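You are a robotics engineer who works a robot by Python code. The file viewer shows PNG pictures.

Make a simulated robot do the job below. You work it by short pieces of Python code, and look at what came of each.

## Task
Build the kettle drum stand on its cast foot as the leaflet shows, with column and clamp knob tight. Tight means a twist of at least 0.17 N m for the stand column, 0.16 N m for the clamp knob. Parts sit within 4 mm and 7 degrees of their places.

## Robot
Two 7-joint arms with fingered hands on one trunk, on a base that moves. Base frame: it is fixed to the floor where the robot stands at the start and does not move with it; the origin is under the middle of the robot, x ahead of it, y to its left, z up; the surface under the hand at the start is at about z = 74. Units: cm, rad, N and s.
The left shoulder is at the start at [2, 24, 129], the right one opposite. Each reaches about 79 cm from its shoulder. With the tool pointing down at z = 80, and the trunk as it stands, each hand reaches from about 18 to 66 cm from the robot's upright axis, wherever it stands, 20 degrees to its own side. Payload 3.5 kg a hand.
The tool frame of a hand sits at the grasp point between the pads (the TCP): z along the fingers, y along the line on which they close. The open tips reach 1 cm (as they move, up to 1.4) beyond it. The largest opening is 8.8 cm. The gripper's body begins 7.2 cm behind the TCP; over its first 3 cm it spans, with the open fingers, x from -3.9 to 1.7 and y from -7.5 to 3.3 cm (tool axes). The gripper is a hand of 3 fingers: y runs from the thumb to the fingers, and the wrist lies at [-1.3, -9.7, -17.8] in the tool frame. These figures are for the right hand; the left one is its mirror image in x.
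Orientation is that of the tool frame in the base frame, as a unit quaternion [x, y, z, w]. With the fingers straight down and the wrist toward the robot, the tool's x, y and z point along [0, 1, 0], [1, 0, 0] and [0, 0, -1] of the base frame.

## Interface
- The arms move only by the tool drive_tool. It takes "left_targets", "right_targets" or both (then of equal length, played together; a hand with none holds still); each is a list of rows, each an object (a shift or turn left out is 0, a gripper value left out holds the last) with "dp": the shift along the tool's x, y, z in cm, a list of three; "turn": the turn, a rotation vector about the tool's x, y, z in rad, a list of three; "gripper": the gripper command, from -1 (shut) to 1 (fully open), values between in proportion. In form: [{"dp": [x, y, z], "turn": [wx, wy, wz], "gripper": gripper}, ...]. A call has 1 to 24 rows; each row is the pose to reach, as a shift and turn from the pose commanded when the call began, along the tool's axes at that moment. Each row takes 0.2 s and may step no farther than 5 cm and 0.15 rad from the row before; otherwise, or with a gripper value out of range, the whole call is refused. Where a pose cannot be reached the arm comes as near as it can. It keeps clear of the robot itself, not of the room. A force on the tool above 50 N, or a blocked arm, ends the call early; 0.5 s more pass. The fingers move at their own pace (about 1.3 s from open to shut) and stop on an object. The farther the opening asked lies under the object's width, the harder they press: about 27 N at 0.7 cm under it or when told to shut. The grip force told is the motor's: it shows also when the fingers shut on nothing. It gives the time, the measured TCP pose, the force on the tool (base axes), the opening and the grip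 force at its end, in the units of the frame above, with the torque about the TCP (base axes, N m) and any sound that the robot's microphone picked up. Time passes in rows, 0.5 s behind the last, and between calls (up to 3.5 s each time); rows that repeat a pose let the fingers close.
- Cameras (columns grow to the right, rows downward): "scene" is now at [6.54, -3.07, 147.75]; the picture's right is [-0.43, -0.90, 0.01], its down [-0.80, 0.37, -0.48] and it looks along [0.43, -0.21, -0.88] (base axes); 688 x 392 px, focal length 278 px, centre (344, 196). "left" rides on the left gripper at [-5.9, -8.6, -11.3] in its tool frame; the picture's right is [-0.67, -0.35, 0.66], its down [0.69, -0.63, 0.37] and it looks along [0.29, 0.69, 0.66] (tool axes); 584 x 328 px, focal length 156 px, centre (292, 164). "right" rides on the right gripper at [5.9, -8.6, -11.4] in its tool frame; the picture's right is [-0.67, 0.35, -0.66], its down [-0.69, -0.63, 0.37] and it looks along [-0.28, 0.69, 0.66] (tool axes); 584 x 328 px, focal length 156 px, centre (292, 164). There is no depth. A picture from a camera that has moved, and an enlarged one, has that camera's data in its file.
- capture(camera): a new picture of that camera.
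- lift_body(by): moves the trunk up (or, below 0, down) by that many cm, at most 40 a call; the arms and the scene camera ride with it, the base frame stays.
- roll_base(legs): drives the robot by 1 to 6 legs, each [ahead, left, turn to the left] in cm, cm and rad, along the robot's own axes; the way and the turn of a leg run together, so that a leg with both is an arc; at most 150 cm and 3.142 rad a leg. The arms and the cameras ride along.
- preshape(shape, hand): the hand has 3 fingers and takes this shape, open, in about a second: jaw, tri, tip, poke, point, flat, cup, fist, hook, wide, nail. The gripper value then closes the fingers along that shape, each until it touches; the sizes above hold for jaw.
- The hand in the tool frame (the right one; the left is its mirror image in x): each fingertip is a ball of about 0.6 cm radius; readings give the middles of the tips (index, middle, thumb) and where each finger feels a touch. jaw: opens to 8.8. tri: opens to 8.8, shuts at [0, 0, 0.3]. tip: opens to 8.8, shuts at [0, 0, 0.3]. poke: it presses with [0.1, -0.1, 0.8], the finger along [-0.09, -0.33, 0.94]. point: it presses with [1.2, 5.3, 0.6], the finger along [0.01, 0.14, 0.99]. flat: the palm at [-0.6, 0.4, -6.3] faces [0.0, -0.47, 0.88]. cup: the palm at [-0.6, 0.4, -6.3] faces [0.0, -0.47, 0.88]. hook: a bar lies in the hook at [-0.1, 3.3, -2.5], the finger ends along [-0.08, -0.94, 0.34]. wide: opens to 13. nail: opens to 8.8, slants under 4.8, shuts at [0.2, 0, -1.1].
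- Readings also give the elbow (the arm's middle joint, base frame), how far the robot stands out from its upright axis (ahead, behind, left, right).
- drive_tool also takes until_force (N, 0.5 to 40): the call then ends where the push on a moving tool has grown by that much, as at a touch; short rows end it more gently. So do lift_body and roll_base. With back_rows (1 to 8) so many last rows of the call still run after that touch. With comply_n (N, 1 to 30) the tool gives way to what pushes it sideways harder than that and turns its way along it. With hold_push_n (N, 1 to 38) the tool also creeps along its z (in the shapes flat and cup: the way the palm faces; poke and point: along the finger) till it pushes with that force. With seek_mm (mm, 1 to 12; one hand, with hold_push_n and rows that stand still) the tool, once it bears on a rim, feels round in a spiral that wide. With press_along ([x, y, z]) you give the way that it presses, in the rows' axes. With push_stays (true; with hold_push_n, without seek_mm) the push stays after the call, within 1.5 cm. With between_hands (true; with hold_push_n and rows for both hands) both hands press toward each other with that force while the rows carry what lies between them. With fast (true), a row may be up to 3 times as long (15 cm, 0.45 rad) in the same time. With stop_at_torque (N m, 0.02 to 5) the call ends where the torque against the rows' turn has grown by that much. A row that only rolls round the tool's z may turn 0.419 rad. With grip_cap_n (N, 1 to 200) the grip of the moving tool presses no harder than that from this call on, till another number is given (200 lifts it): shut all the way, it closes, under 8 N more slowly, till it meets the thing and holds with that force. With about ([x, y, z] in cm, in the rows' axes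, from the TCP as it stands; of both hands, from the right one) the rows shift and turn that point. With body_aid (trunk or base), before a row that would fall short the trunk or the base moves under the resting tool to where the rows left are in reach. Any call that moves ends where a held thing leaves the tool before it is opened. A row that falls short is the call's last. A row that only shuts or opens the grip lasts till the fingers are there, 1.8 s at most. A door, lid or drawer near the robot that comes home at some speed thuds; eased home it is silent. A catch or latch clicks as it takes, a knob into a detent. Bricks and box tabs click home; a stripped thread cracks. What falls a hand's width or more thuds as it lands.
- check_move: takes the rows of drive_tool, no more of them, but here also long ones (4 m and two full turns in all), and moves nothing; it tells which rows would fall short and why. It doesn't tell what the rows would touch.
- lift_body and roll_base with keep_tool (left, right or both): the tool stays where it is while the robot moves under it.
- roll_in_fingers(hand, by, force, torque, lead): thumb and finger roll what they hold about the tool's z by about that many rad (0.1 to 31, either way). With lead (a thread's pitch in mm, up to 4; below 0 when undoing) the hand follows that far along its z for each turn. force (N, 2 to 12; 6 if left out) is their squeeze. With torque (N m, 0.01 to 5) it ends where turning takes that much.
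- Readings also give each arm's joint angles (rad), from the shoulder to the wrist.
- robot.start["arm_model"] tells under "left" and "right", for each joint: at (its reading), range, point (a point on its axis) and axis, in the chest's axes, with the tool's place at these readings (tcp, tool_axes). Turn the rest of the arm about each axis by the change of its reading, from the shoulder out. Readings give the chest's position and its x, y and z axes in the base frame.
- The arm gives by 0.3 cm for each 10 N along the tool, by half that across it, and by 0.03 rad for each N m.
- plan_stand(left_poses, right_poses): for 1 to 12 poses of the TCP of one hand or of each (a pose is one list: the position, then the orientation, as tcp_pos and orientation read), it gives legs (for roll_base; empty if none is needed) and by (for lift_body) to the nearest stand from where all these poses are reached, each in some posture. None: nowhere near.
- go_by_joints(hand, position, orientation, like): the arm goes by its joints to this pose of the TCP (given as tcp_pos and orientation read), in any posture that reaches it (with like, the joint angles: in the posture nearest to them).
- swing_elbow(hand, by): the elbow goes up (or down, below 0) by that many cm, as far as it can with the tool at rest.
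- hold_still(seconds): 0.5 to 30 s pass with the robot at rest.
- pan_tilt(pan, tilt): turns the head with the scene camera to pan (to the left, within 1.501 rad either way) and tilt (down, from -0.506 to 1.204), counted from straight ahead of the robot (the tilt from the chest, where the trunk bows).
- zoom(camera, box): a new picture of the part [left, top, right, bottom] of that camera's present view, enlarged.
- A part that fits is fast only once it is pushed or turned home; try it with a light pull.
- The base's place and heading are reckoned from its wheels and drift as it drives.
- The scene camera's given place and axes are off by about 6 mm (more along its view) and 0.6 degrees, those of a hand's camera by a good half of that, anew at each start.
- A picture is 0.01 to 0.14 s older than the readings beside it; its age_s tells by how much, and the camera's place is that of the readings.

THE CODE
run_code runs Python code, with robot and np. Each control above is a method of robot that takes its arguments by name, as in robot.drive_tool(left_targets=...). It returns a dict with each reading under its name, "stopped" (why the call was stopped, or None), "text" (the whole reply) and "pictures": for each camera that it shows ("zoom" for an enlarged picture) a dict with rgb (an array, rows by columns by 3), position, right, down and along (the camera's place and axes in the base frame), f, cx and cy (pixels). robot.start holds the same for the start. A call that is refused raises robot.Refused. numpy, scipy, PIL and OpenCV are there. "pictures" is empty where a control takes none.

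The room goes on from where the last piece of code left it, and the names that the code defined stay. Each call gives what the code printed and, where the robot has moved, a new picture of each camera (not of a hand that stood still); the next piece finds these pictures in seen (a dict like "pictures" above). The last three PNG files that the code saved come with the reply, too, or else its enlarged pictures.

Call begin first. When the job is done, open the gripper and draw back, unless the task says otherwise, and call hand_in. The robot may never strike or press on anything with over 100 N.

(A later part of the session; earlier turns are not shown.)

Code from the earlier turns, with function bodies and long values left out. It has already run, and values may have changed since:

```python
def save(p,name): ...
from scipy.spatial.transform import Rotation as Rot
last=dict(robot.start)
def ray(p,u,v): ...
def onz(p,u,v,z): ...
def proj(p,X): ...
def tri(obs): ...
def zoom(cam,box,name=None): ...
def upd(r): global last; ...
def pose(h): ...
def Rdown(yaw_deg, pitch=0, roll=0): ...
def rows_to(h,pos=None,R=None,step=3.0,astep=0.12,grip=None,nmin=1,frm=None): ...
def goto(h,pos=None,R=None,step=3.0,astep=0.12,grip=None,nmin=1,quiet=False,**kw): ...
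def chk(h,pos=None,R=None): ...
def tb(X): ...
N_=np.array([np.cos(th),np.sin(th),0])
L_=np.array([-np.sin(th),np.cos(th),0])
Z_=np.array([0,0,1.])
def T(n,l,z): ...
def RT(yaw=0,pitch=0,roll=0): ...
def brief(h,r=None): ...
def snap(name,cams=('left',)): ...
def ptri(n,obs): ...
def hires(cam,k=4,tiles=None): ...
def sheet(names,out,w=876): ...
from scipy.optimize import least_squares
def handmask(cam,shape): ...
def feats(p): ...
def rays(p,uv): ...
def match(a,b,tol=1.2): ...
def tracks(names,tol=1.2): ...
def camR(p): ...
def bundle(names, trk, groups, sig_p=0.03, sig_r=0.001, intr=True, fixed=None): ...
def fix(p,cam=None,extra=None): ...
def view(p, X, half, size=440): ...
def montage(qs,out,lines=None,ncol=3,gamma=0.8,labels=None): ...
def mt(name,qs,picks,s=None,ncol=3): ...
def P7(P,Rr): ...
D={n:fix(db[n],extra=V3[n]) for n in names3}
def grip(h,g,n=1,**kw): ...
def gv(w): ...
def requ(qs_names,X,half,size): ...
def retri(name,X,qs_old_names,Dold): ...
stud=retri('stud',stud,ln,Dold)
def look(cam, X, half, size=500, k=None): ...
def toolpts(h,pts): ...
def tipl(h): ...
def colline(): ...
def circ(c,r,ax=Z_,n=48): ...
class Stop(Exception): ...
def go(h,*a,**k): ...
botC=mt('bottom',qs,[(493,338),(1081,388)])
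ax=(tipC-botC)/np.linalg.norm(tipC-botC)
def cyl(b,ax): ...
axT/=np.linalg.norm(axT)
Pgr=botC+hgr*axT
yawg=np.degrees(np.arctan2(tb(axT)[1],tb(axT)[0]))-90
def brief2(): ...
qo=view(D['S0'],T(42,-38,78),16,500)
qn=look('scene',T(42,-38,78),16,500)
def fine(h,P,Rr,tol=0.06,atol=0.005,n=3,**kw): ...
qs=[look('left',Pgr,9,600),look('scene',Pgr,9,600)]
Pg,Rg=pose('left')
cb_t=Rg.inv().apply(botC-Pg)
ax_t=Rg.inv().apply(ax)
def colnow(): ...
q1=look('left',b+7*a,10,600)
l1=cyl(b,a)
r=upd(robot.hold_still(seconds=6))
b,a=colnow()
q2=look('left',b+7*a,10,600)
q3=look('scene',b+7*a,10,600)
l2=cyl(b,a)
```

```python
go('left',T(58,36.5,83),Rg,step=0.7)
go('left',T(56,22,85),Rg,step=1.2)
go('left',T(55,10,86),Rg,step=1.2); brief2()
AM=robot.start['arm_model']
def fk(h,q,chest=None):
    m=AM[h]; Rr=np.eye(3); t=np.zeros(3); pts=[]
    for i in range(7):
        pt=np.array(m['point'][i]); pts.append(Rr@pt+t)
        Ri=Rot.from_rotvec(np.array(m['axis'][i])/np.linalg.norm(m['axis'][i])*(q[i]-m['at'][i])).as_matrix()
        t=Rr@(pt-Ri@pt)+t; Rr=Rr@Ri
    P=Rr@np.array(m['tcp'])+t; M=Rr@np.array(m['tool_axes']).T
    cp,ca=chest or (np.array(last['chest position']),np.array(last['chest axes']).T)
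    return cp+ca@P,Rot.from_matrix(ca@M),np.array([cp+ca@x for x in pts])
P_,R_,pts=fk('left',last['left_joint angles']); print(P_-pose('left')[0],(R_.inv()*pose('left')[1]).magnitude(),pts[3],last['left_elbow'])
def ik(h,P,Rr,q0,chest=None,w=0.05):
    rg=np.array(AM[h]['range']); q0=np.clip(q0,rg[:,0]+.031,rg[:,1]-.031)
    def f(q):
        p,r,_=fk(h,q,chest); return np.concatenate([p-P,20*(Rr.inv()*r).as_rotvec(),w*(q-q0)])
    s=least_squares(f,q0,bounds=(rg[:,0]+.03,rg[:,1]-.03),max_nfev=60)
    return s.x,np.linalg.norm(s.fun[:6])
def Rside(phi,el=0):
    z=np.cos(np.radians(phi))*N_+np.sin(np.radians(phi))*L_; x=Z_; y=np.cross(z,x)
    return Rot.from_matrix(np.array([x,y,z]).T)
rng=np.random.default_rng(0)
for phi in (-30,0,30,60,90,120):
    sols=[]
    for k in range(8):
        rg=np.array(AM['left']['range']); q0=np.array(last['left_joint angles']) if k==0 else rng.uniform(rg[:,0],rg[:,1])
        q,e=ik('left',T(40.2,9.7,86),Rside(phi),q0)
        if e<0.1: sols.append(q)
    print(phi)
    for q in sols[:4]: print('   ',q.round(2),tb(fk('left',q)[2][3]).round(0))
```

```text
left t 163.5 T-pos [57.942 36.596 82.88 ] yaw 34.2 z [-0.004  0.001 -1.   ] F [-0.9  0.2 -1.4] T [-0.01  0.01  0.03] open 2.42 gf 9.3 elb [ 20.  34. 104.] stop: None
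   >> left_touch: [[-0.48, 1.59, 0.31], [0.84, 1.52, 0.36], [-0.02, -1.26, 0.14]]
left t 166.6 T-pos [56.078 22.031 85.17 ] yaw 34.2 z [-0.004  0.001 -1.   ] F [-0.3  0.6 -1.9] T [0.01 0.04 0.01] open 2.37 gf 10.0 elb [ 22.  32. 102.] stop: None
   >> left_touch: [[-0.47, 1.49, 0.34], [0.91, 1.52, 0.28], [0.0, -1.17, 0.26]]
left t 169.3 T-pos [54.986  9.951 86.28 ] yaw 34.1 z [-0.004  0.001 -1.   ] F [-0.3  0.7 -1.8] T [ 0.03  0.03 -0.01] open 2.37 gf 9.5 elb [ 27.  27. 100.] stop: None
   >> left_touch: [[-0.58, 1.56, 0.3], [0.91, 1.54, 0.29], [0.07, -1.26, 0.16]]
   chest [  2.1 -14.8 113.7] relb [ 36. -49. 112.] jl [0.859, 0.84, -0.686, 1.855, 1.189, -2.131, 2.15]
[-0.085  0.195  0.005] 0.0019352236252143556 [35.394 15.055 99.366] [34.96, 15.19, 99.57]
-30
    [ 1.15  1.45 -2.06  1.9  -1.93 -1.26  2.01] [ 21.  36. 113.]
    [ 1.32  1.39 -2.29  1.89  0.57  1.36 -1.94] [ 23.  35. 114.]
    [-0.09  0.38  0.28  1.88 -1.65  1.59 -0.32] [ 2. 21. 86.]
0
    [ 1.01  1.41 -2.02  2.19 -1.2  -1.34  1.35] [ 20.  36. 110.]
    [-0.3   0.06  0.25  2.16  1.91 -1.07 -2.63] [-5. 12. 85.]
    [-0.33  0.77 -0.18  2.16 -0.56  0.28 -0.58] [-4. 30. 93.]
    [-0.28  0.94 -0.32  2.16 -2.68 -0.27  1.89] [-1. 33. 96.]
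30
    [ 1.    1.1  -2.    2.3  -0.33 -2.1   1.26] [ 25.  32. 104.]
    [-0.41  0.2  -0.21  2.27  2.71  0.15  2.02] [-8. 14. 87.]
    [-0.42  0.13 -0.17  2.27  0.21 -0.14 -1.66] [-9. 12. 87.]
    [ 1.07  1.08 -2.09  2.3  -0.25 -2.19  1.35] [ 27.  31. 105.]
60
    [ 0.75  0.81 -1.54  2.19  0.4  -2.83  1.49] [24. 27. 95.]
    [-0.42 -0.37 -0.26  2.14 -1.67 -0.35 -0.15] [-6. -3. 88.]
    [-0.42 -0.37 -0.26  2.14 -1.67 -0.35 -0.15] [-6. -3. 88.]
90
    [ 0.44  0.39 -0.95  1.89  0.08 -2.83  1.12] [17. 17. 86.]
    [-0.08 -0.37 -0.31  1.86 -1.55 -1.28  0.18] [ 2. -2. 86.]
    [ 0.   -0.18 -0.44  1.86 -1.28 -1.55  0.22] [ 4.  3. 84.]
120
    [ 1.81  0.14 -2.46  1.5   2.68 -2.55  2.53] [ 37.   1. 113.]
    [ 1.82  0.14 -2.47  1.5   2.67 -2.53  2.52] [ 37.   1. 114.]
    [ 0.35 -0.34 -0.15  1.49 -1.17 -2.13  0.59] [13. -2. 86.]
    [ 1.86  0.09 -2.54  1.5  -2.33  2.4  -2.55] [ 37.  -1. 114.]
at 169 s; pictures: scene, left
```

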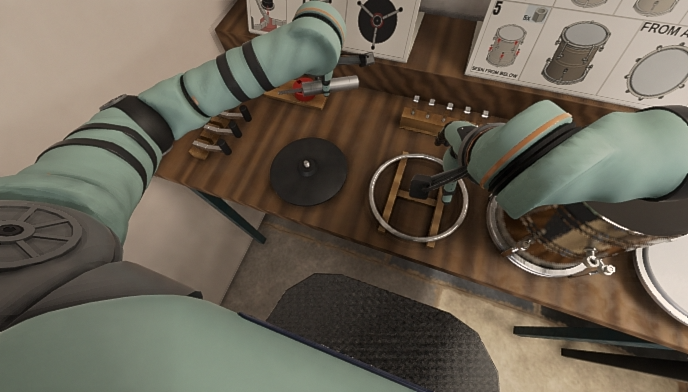

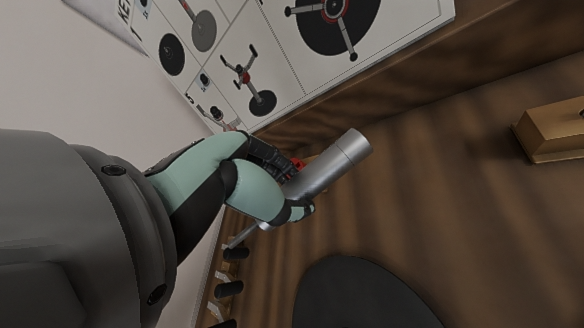

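```python
def sim(h,way,q=None,n=8,frm=None,verbose=True):
    q=np.array(last[h+'_joint angles'] if q is None else q); p0,r0=frm or pose(h); sx=-1 if h=='left' else 1
    for P,Rr in way:
        w=(r0.inv()*Rr).as_rotvec()
        for i in range(1,n+1):
            p=p0+(P-p0)*i/n; r=r0*Rot.from_rotvec(w*i/n)
            q,e=ik(h,p,r,q); pts=fk(h,q)[2]
            if verbose: print('%.2f'%e,q.round(2),'elb',tb(pts[3]).round(0),'wr',tb(pts[5]).round(0),'cam',tb(p+r.apply([5.9*sx,-8.6,-11.3])).round(0))
        p0,r0=P,Rr
        if verbose: print('--',np.degrees(np.linalg.norm(w)))
    return q
q=sim('left',[(T(48,10,93),Rg),(T(45,10,93),Rside(10)),(T(40.2,9.7,86),Rside(20)),(T(40.2,9.7,85),Rside(-50))],n=6)
chk('left',T(45,10,93),Rside(10))
```

```text
0.00 [ 0.86  0.86 -0.68  1.91  1.25 -2.2   2.2 ] elb [ 27.  27. 100.] wr [ 45.   6. 105.] cam [50.  0. 99.]
0.00 [ 0.86  0.88 -0.67  1.97  1.32 -2.27  2.27] elb [ 27.  28. 100.] wr [ 44.   6. 106.] cam [ 49.   0. 100.]
0.00 [ 0.86  0.91 -0.66  2.03  1.39 -2.33  2.33] elb [ 27.  29. 101.] wr [ 43.   6. 107.] cam [ 48.   0. 101.]
0.00 [ 0.88  0.95 -0.66  2.09  1.47 -2.38  2.41] elb [ 27.  29. 102.] wr [ 42.   6. 109.] cam [ 47.   0. 102.]
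0.00 [ 0.9   0.99 -0.67  2.14  1.56 -2.43  2.48] elb [ 27.  30. 103.] wr [ 41.   6. 110.] cam [ 45.   0. 103.]
0.00 [ 0.92  1.03 -0.69  2.19  1.64 -2.47  2.55] elb [ 27.  31. 104.] wr [ 39.   6. 111.] cam [ 44.   0. 104.]
-- 0.11455773130401294
0.00 [ 0.91  1.03 -0.82  2.32  1.34 -2.47  2.33] elb [ 26.  31. 104.] wr [ 36.   4. 108.] cam [ 40.  -1. 101.]
0.00 [ 0.95  1.1  -1.06  2.42  0.95 -2.32  2.06] elb [ 26.  32. 105.] wr [ 32.   3. 105.] cam [36. -0. 97.]
0.00 [ 1.03  1.19 -1.36  2.47  0.51 -2.13  1.81] elb [ 26.  33. 108.] wr [ 29.   5. 101.] cam [33.  2. 93.]
0.00 [ 1.12  1.28 -1.66  2.48  0.05 -1.91  1.58] elb [ 25.  34. 110.] wr [26.  8. 98.] cam [31.  7. 90.]
0.00 [ 1.23  1.37 -1.93  2.44 -0.39 -1.66  1.38] elb [ 24.  35. 113.] wr [25. 12. 95.] cam [31. 11. 88.]
0.00 [ 1.35  1.45 -2.14  2.36 -0.8  -1.4   1.24] elb [ 22.  36. 115.] wr [26. 16. 94.] cam [32. 17. 87.]
-- 134.89822802080732
0.00 [ 1.29  1.41 -2.13  2.36 -0.77 -1.48  1.23] elb [ 23.  35. 114.] wr [25. 16. 93.] cam [31. 16. 86.]
0.00 [ 1.23  1.38 -2.12  2.35 -0.74 -1.55  1.22] elb [ 23.  35. 113.] wr [24. 15. 92.] cam [30. 16. 85.]
0.00 [ 1.18  1.34 -2.1   2.34 -0.71 -1.62  1.21] elb [ 23.  35. 111.] wr [23. 15. 91.] cam [29. 15. 84.]
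0.00 [ 1.12  1.3  -2.08  2.33 -0.68 -1.69  1.21] elb [ 24.  35. 110.] wr [22. 14. 90.] cam [29. 15. 82.]
0.00 [ 1.06  1.26 -2.05  2.31 -0.65 -1.75  1.21] elb [ 23.  34. 108.] wr [21. 13. 88.] cam [28. 14. 81.]
0.00 [ 1.    1.22 -2.03  2.29 -0.63 -1.81  1.21] elb [ 23.  34. 106.] wr [20. 13. 87.] cam [27. 14. 80.]
-- 9.999999999999998
0.00 [ 1.12  1.29 -2.19  2.23 -0.89 -1.62  1.31] elb [ 23.  35. 110.] wr [21. 17. 87.] cam [28. 17. 80.]
0.00 [ 1.24  1.33 -2.32  2.15 -1.16 -1.49  1.47] elb [ 24.  35. 112.] wr [23. 20. 87.] cam [29. 19. 80.]
0.00 [ 1.34  1.33 -2.41  2.03 -1.4  -1.45  1.67] elb [ 24.  34. 113.] wr [26. 24. 87.] cam [32. 21. 80.]
0.00 [ 1.42  1.3  -2.48  1.9  -1.6  -1.48  1.89] elb [ 26.  34. 114.] wr [29. 26. 87.] cam [34. 22. 79.]
0.00 [ 1.46  1.25 -2.51  1.76 -1.75 -1.58  2.1 ] elb [ 27.  33. 114.] wr [32. 28. 86.] cam [37. 23. 79.]
0.00 [ 1.48  1.18 -2.52  1.61 -1.85 -1.71  2.29] elb [ 29.  31. 114.] wr [36. 30. 86.] cam [40. 24. 79.]
-- 70.0
every row is in reach
left fingertips at the last pose, as now bent (base frame): [[45.4, -8.9, 92.3], [45.4, -8.9, 93.7], [46.0, -5.5, 92.8]]
at 169 s; pictures: scene
```

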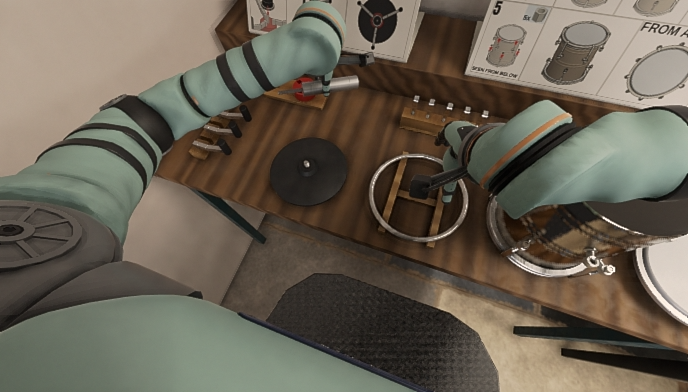

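```python
r=upd(robot.lift_body(by=7)); brief('left',r); brief2()
Pm=T(52,8,92)
q=sim('left',[(Pm,Rside(10))],n=6)
w=(Rg.inv()*Rside(10)).as_rotvec()
go('left',Pm,Rg*Rot.from_rotvec(w/3),step=0.8,astep=0.06); brief2()
go('left',Pm,Rg*Rot.from_rotvec(2*w/3),step=0.8,astep=0.06); brief2()
go('left',Pm,Rside(10),step=0.8,astep=0.06); brief2()
b,a=colnow(); qs=[look('left',b+7*a,11,600),look('scene',b+7*a,11,600),look('right',b+7*a,11,600)]
montage(qs,'a.png',cyl(b,a))
```

```text
left t 170.7 T-pos [54.868 10.034 92.88 ] yaw 34.1 z [-0.007 -0.008 -1.   ] F [-0.4  0.3 -2.3] T [ 0.   -0.01  0.02] open 2.48 gf 10.1 elb [ 24.  22. 101.] stop: None
   >> left_touch: [[-0.5, 1.48, 0.36], [0.88, 1.39, 0.3], [-0.13, -1.29, 0.25]]
   chest [ -0.3 -14.9 120.9] relb [ 34. -48. 122.] jl [0.686, 0.56, -0.419, 1.726, 0.948, -2.166, 1.866]
0.00 [ 0.68  0.68 -0.65  1.84  0.71 -1.99  1.7 ] elb [ 23.  24. 102.] wr [ 42.   3. 108.] cam [ 47.  -1. 101.]
0.00 [ 0.7   0.8  -0.89  1.93  0.44 -1.81  1.56] elb [ 23.  27. 104.] wr [ 39.   3. 104.] cam [43. -1. 96.]
0.00 [ 0.74  0.91 -1.12  1.98  0.13 -1.64  1.44] elb [ 23.  29. 106.] wr [ 36.   4. 101.] cam [40.  1. 92.]
0.00 [ 0.8   1.   -1.35  1.98 -0.21 -1.46  1.35] elb [ 22.  31. 109.] wr [33.  7. 97.] cam [38.  5. 89.]
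0.00 [ 0.88  1.08 -1.56  1.94 -0.55 -1.3   1.29] elb [ 23.  32. 111.] wr [32. 10. 95.] cam [38. 10. 87.]
0.00 [ 0.98  1.14 -1.74  1.86 -0.9  -1.15  1.26] elb [ 23.  32. 114.] wr [33. 14. 93.] cam [39. 15. 86.]
-- 135.2476567773581
left t 173.8 T-pos [51.881  7.902 92.14 ] yaw -1.3 z [ 0.346  0.444 -0.826] F [ 0.1  0.  -1.5] T [-0.02  0.02  0.  ] open 2.44 gf 10.4 elb [ 22.  26. 103.] stop: None
   >> left_touch: [[-0.48, 1.45, 0.24], [0.88, 1.55, 0.19], [-0.06, -1.16, 0.26]]
   chest [ -0.3 -14.9 121.2] relb [ 34. -48. 123.] jl [0.665, 0.766, -0.908, 1.984, 0.414, -1.894, 1.597]
left t 176.8 T-pos [52.172  8.091 92.05 ] yaw -44.7 z [ 0.748  0.517 -0.416] F [ 0.5  0.2 -2.5] T [-0.01 -0.03 -0.03] open 2.44 gf 9.7 elb [ 22.  30. 109.] stop: None
   >> left_touch: [[-0.49, 1.47, 0.22], [0.91, 1.55, 0.22], [0.06, -1.15, 0.17]]
   chest [ -0.2 -14.8 121. ] relb [ 34. -49. 123.] jl [0.796, 0.993, -1.368, 1.997, -0.201, -1.51, 1.363]
left t 180.0 T-pos [51.888  8.076 91.93 ] yaw -79.8 z [ 0.984  0.177 -0.003] F [-0.1  1.  -1.2] T [ 0.02 -0.    0.02] open 2.43 gf 10.2 elb [ 23.  32. 114.] stop: None
   >> left_touch: [[-0.47, 1.51, 0.37], [0.86, 1.49, 0.18], [-0.11, -1.23, 0.22]]
   chest [ -0.2 -14.8 121. ] relb [ 34. -49. 123.] jl [1.0, 1.133, -1.775, 1.868, -0.885, -1.178, 1.271]
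at 180 s; pictures: scene, right, left, a.png
```

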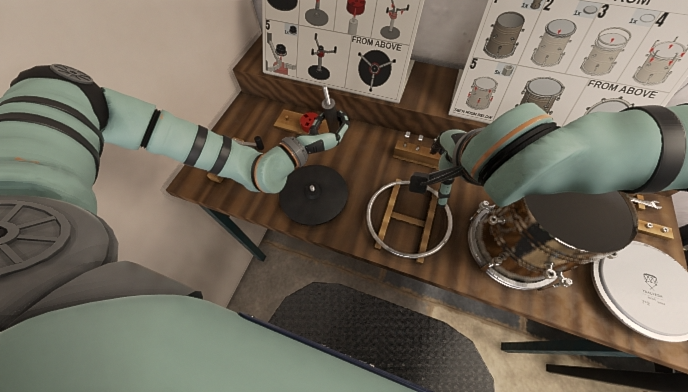

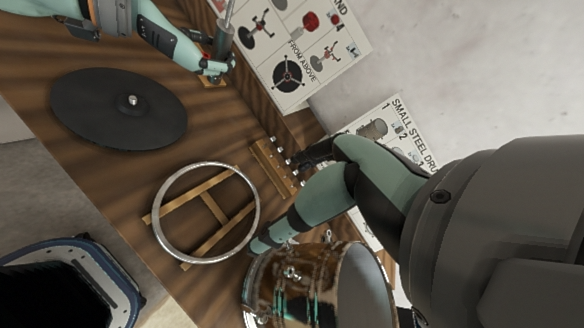

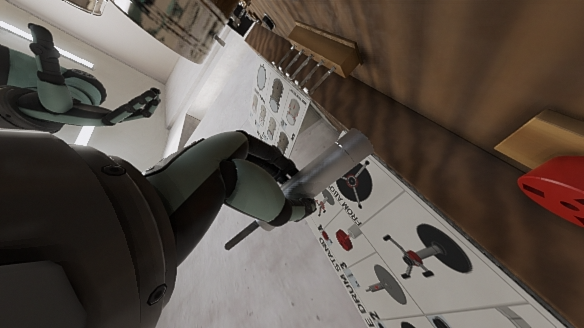

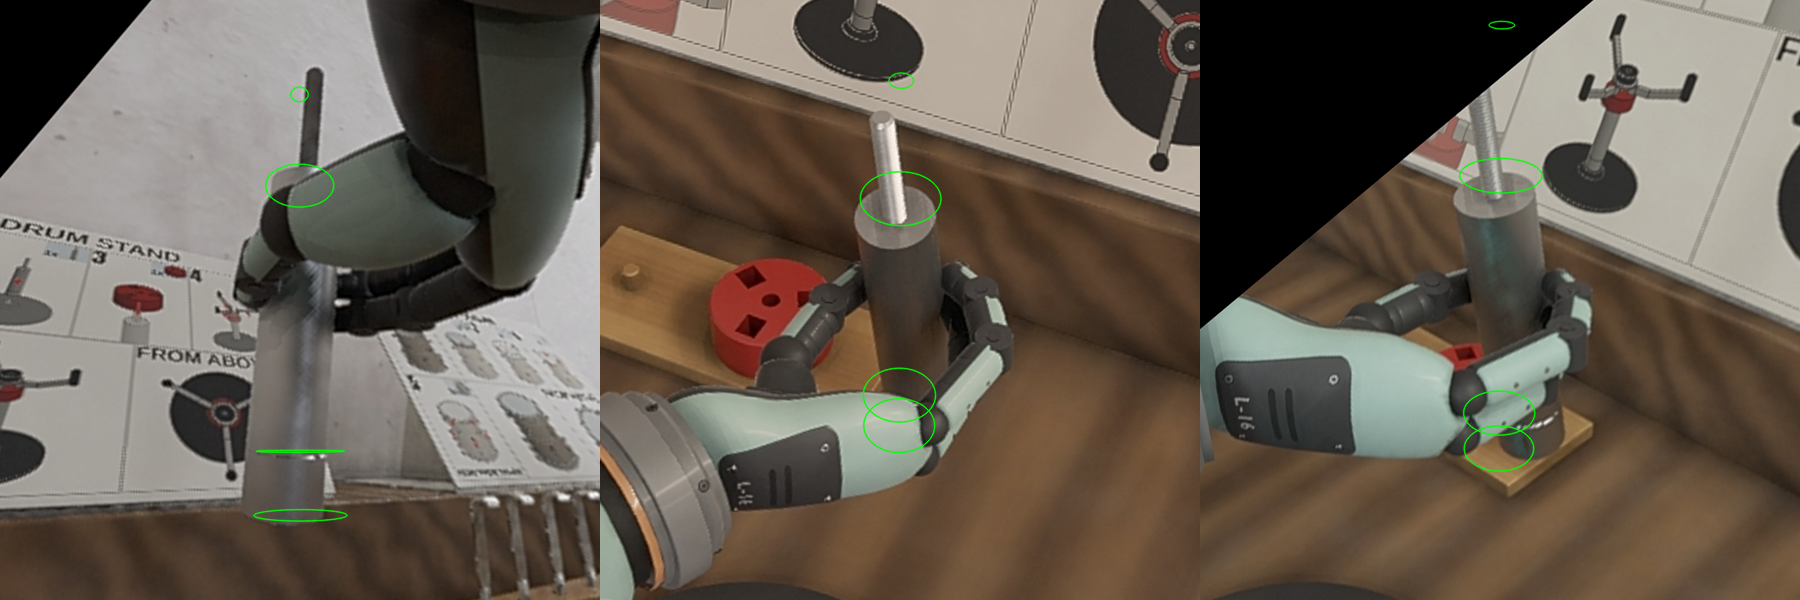

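```python
def fitaxis(qs,picks,b0,a0,ncol=3):
    # picks: (u,v,s) montage pixel of the axis point s cm from the bottom; s None = anywhere on the axis
    S_=qs[0]['rgb'].shape[0]; obs=[]
    for u,v,s in picks:
        i=int(v//S_)*ncol+int(u//S_); obs.append((*ray(qs[i],u%S_+.5,v%S_+.5),s))
    e1=np.cross(a0,[1,0,0.1]);e1/=np.linalg.norm(e1);e2=np.cross(a0,e1)
    def mk(x): a=a0+x[3]*e1+x[4]*e2; return b0+x[:3],a/np.linalg.norm(a)
    def f(x):
        b,a=mk(x); out=[]
        for o,d,s in obs:
            if s is None: n=np.cross(d,a); out.append([(b-o)@n/np.linalg.norm(n)])
            else: out.append(np.cross(b+s*a-o,d))
        return np.concatenate(out+[x*1e-3])
    s=least_squares(f,np.zeros(5)); print('res',s.fun[:-5].round(2)); return mk(s.x)
def setcol(b,a):
    global cb_t,ax_t
    p,r=pose('left'); cb_t=r.inv().apply(b-p); ax_t=r.inv().apply(a); print('in hand',cb_t,ax_t,'world',tb(b),tb(a),'tilt',np.degrees(np.arccos(a[2])))
b,a=fitaxis(qs,[(315,73,17.1),(881,119,17.1),(895,217,12),(1495,194,12),(283,518,0),(1481,100,None),(1533,432,None)],b,a)
setcol(b,a)
montage(qs,'a.png',cyl(b,a))
```

```text
res [-0.15 -0.11  0.01  0.02 -0.03  0.02  0.03  0.01  0.04 -0.07  0.06 -0.08  0.07  0.06  0.03 -0.13 -0.01]
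in hand [-7.359  0.644  1.509] [ 0.982 -0.045 -0.181] world [53.47   7.694 84.568] [-0.184  0.014  0.983] tilt 10.63734778468693
at 180 s; pictures: a.png
```

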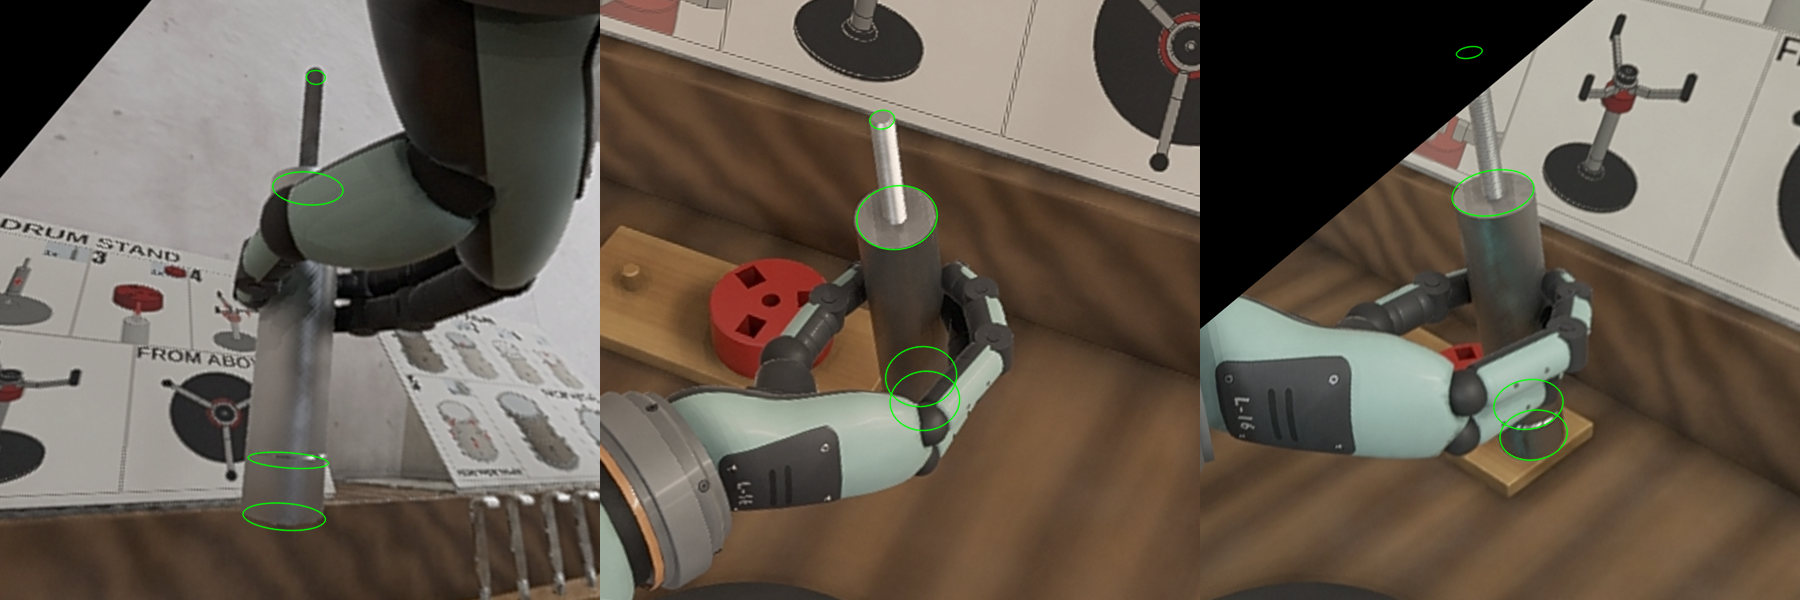

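```python
def align(u,v):
    u=u/np.linalg.norm(u); v=v/np.linalg.norm(v); c=np.cross(u,v); s=np.linalg.norm(c)
    return Rot.from_rotvec(c/s*np.arctan2(s,u@v)) if s>1e-9 else Rot.identity()
def colpose(B,phi):
    Rr=Rside(phi); Rr=align(Rr.apply(ax_t),Z_)*Rr
    return np.array(B)-Rr.apply(cb_t),Rr
P1,R1=colpose(stud+Z_*5,25); P2,R2=colpose(stud+Z_*2,25)
q=sim('left',[(P1,R1),(P2,R2)],n=3)
go('left',P1,R1,step=0.8,astep=0.05); go('left',P2,R2,step=0.5,until_force=3); brief2()
b,a=colnow(); qs=[look('left',b+6*a,12,600),look('scene',b+6*a,12,600),look('right',b+6*a,12,600)]
montage(qs,'a.png',cyl(b,a)+[circ(stud,.45)])
```

```text
0.00 [ 0.94  1.18 -1.77  2.03 -0.73 -1.28  1.15] elb [ 22.  33. 114.] wr [28. 13. 94.] cam [34. 14. 86.]
0.00 [ 0.87  1.21 -1.76  2.17 -0.6  -1.4   1.08] elb [ 20.  34. 113.] wr [24. 12. 95.] cam [30. 13. 87.]
0.00 [ 0.78  1.22 -1.74  2.28 -0.49 -1.54  1.03] elb [ 19.  35. 112.] wr [20. 11. 96.] cam [25. 13. 87.]
-- 18.190963274275777
0.00 [ 0.77  1.2  -1.75  2.25 -0.51 -1.54  1.05] elb [ 19.  34. 112.] wr [20. 11. 95.] cam [25. 13. 86.]
0.00 [ 0.76  1.18 -1.75  2.22 -0.53 -1.54  1.06] elb [ 19.  34. 111.] wr [20. 11. 94.] cam [25. 13. 85.]
0.00 [ 0.74  1.16 -1.75  2.18 -0.54 -1.54  1.08] elb [ 19.  34. 110.] wr [20. 11. 93.] cam [25. 13. 84.]
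-- 0.0
left t 183.6 T-pos [39.963  9.949 90.91 ] yaw -65.3 z [ 0.89   0.418 -0.182] F [-0.3  0.3 -2. ] T [ 0.   -0.01  0.  ] open 2.33 gf 9.9 elb [ 18.  35. 113.] stop: None
   >> left_touch: [[-0.55, 1.51, 0.21], [0.93, 1.54, 0.21], [0.04, -1.2, 0.2]]
left t 185.5 T-pos [39.878  9.947 87.85 ] yaw -65.5 z [ 0.891  0.416 -0.183] F [ 0.1 -0.2 -2.1] T [-0.02  0.01  0.  ] open 2.33 gf 9.7 elb [ 18.  34. 110.] stop: None
   >> left_touch: [[-0.51, 1.51, 0.28], [0.84, 1.48, 0.2], [-0.02, -1.2, 0.23]]
   chest [ -0.3 -14.8 121. ] relb [ 34. -49. 122.] jl [0.728, 1.162, -1.737, 2.182, -0.553, -1.522, 1.065]
at 185 s; pictures: scene, left, a.png
```

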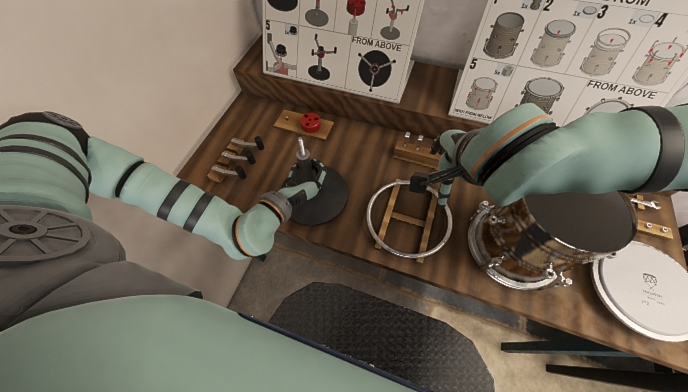

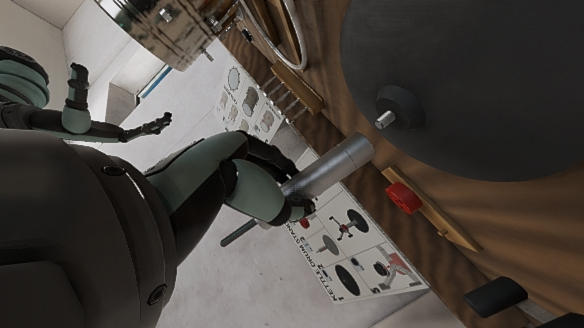

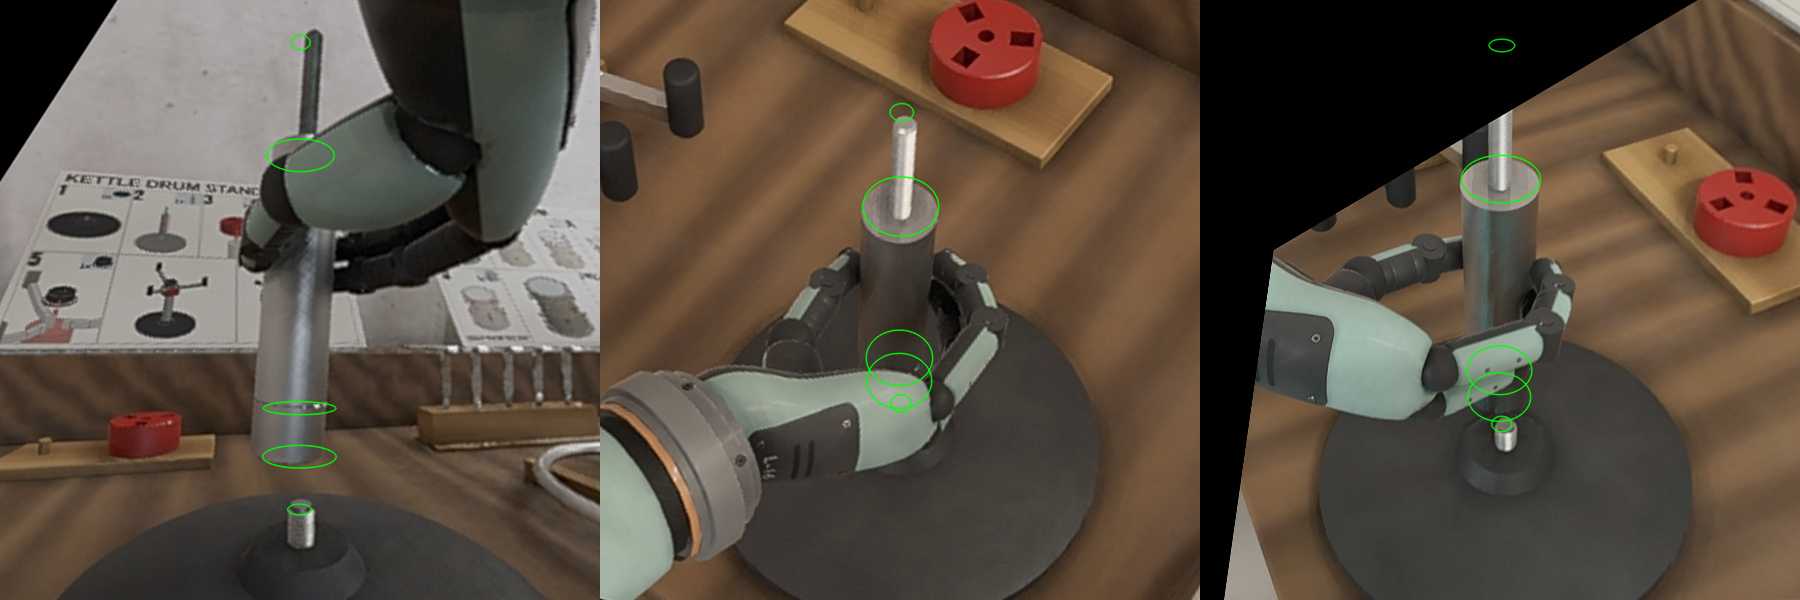

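```python
b1,a1=fitaxis(qs,[(314,36,17.1),(904,123,17.1),(900,213,12),(1499,187,12),(288,454,0),(1500,120,None),(897,330,None),(1499,330,None)],b,a)
setcol(b1,a1); print(np.degrees(np.arctan2(-ax_t[2],ax_t[0])))
qs2=[look('left',b+6*a,12,600),look('scene',b+6*a,12,600),look('right',b+6*a,12,600)]
r=upd(robot.hold_still(seconds=2)); brief('left',r); print(r['left_fingertips'])
qs3=[look('left',b+6*a,12,600),look('scene',b+6*a,12,600),look('right',b+6*a,12,600)]
montage(qs2+qs3,'a.png',cyl(b1,a1)+[circ(stud,.45)])
```

```text
res [-0.02 -0.08 -0.03  0.07 -0.09  0.04  0.05  0.04  0.04 -0.11  0.08 -0.03  0.01  0.    0.03 -0.09 -0.01  0.  ]
in hand [-7.3    0.403  1.85 ] [ 0.972 -0.015 -0.233] world [40.325 10.124 80.324] [-0.031 -0.053  0.998] tilt 3.509513065492947
13.452478650483929
left t 187.5 T-pos [39.868  9.944 87.86 ] yaw -65.4 z [ 0.891  0.417 -0.18 ] F [ 0.3  0.6 -2.2] T [0.   0.   0.02] open 2.33 gf 10.5 elb [ 18.  34. 110.] stop: None
   >> left_touch: [[-0.51, 1.5, 0.26], [0.95, 1.52, 0.12], [0.03, -1.15, 0.2]]
[[-0.55, 1.93, 0.3], [0.86, 1.9, 0.22], [0.01, -1.66, 0.35]]
at 187 s; pictures: scene, a.png
```

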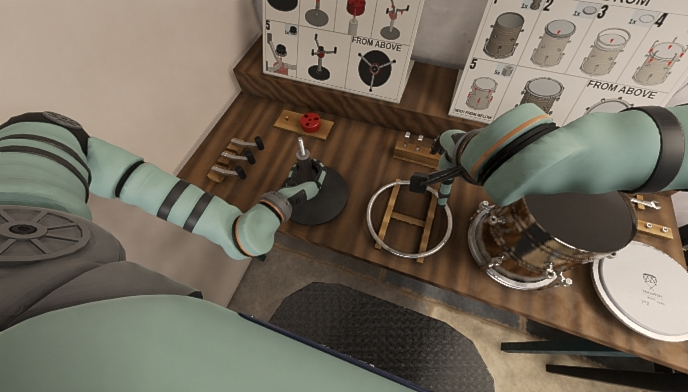

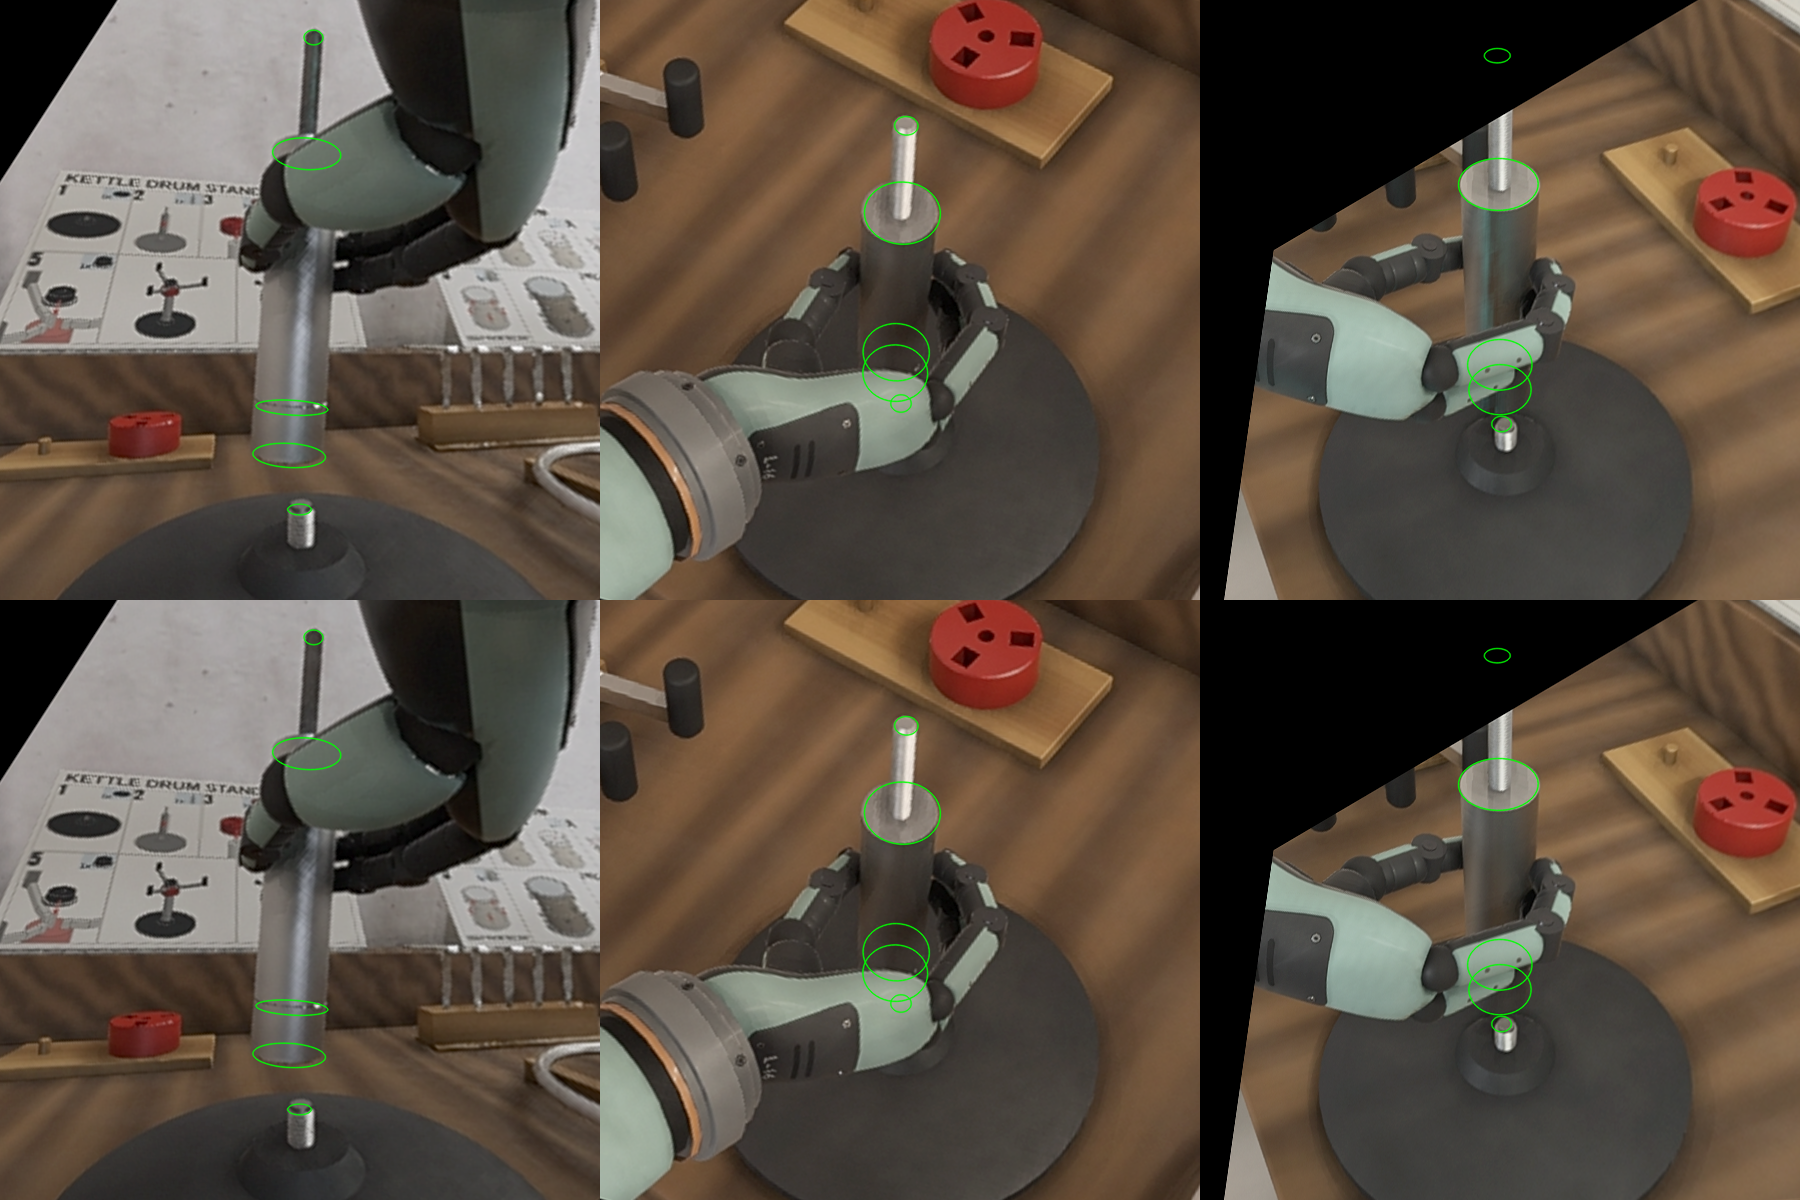

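```python
stud2=mt('stud now',qs2,[(301,503),(1505,425)]); print(tb(stud))
P2,R2=colpose(stud2+Z_*0.7,25)
go('left',P2,R2,step=0.4,astep=0.02,until_force=3)
b,a=colnow()
qs=[look('left',b+6*a,12,600),look('scene',b+6*a,12,600),look('right',b+6*a,12,600),look('left',b,3.5,600),look('scene',b,3.5,600),look('right',b,3.5,600)]
montage(qs,'a.png',cyl(b,a)+[circ(stud2,.45)])
```

```text
stud now [40.35  9.59 78.41] [0.07 0.07]
[40.214  9.741 78.311]
left t 188.7 T-pos [40.417  9.998 86.7  ] yaw -65.2 z [ 0.882  0.411 -0.229] F [ 0.1  0.1 -1.5] T [0.   0.   0.02] open 2.33 gf 9.7 elb [ 18.  33. 110.] stop: None
   >> left_touch: [[-0.47, 1.47, 0.29], [0.93, 1.54, 0.02], [0.06, -1.16, 0.24]]
at 189 s; pictures: scene, left, a.png
```

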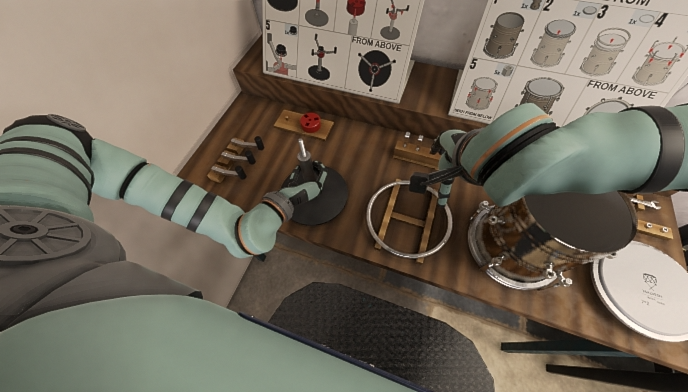

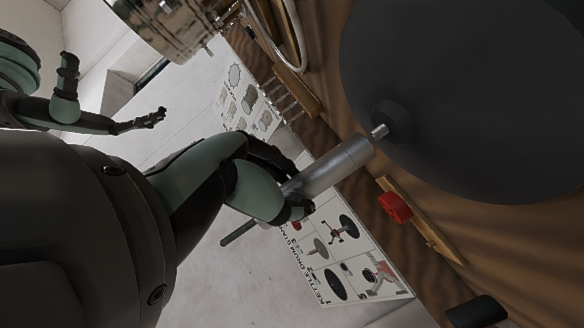

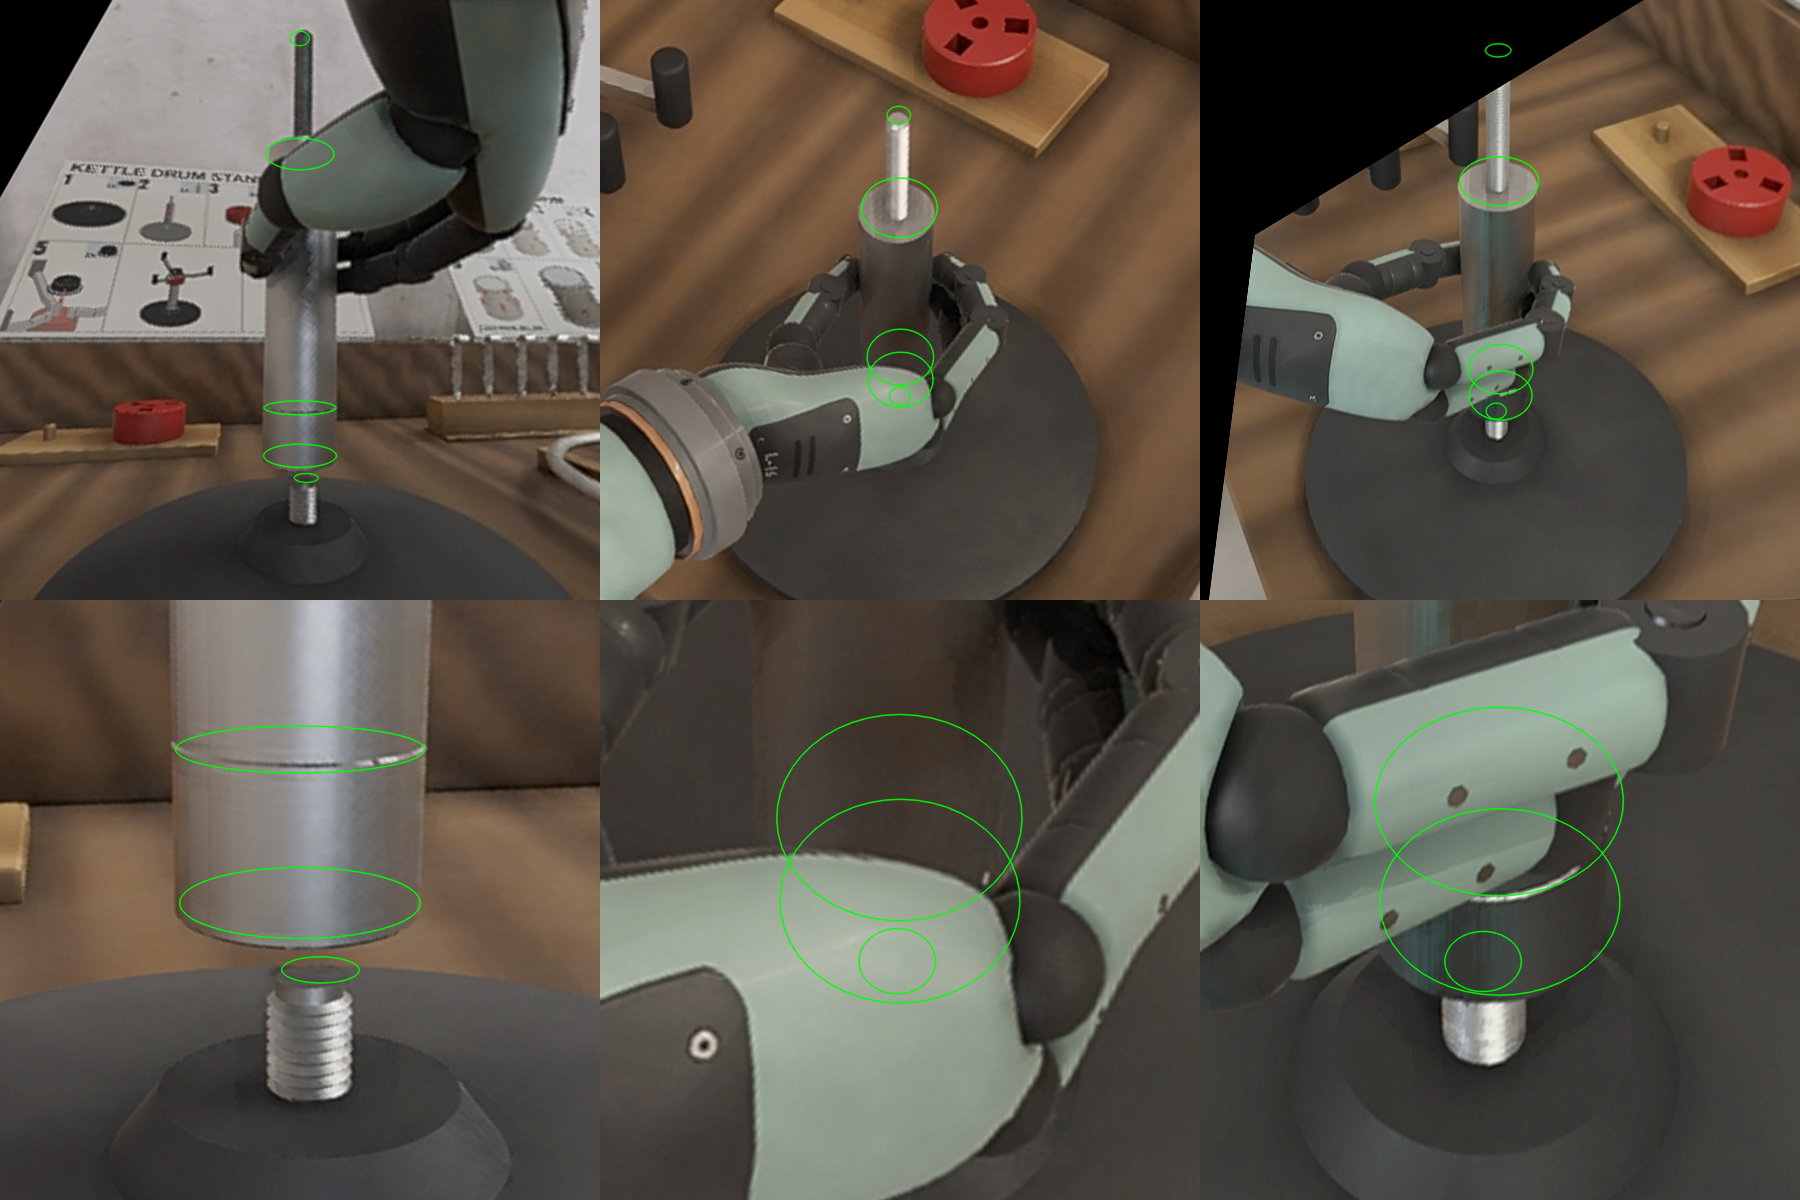

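```python
p,Rr=pose('left'); p1=p+T(-0.085,-0.115,-0.25)
go('left',p1,Rr,step=0.15,nmin=2)
qa_=[look('left',stud2+Z_*.5,3,600),look('right',stud2+Z_*.5,3,600)]
p,Rr=pose('left')
r=goto('left',p-Z_*1.2,Rr,step=0.08,until_force=2.5)
r=upd(robot.hold_still(seconds=0.6)); print(r['left_mean force'])
qb_=[look('left',stud2+Z_*.5,3,600),look('right',stud2+Z_*.5,3,600)]
b,a=colnow(); print(tb(b))
montage(qa_+[look('left',b+6*a,12,600)]+qb_+[look('right',b+6*a,12,600)],'a.png')
```

```text
left t 189.4 T-pos [40.206  9.851 86.41 ] yaw -65.2 z [ 0.882  0.411 -0.229] F [-0.5  0.7 -2.2] T [0.01 0.   0.01] open 2.33 gf 9.8 elb [ 18.  34. 110.] stop: None
   >> left_touch: [[-0.5, 1.52, 0.3], [0.92, 1.5, 0.08], [0.05, -1.23, 0.15]]
left t 192.7 T-pos [40.164  9.63  85.15 ] yaw -65.1 z [ 0.883  0.413 -0.225] F [ 0.6  0.2 -2.6] T [ 0.03  0.   -0.02] open 2.39 gf 9.8 elb [ 18.  33. 109.] stop: None
   >> left_touch: [[-0.47, 1.41, 0.37], [1.0, 1.5, 0.07], [-0.17, -1.19, 0.2]]
[-0.16, 0.27, -1.87]
[40.432  9.416 77.616]
at 193 s; pictures: scene, left, a.png
```

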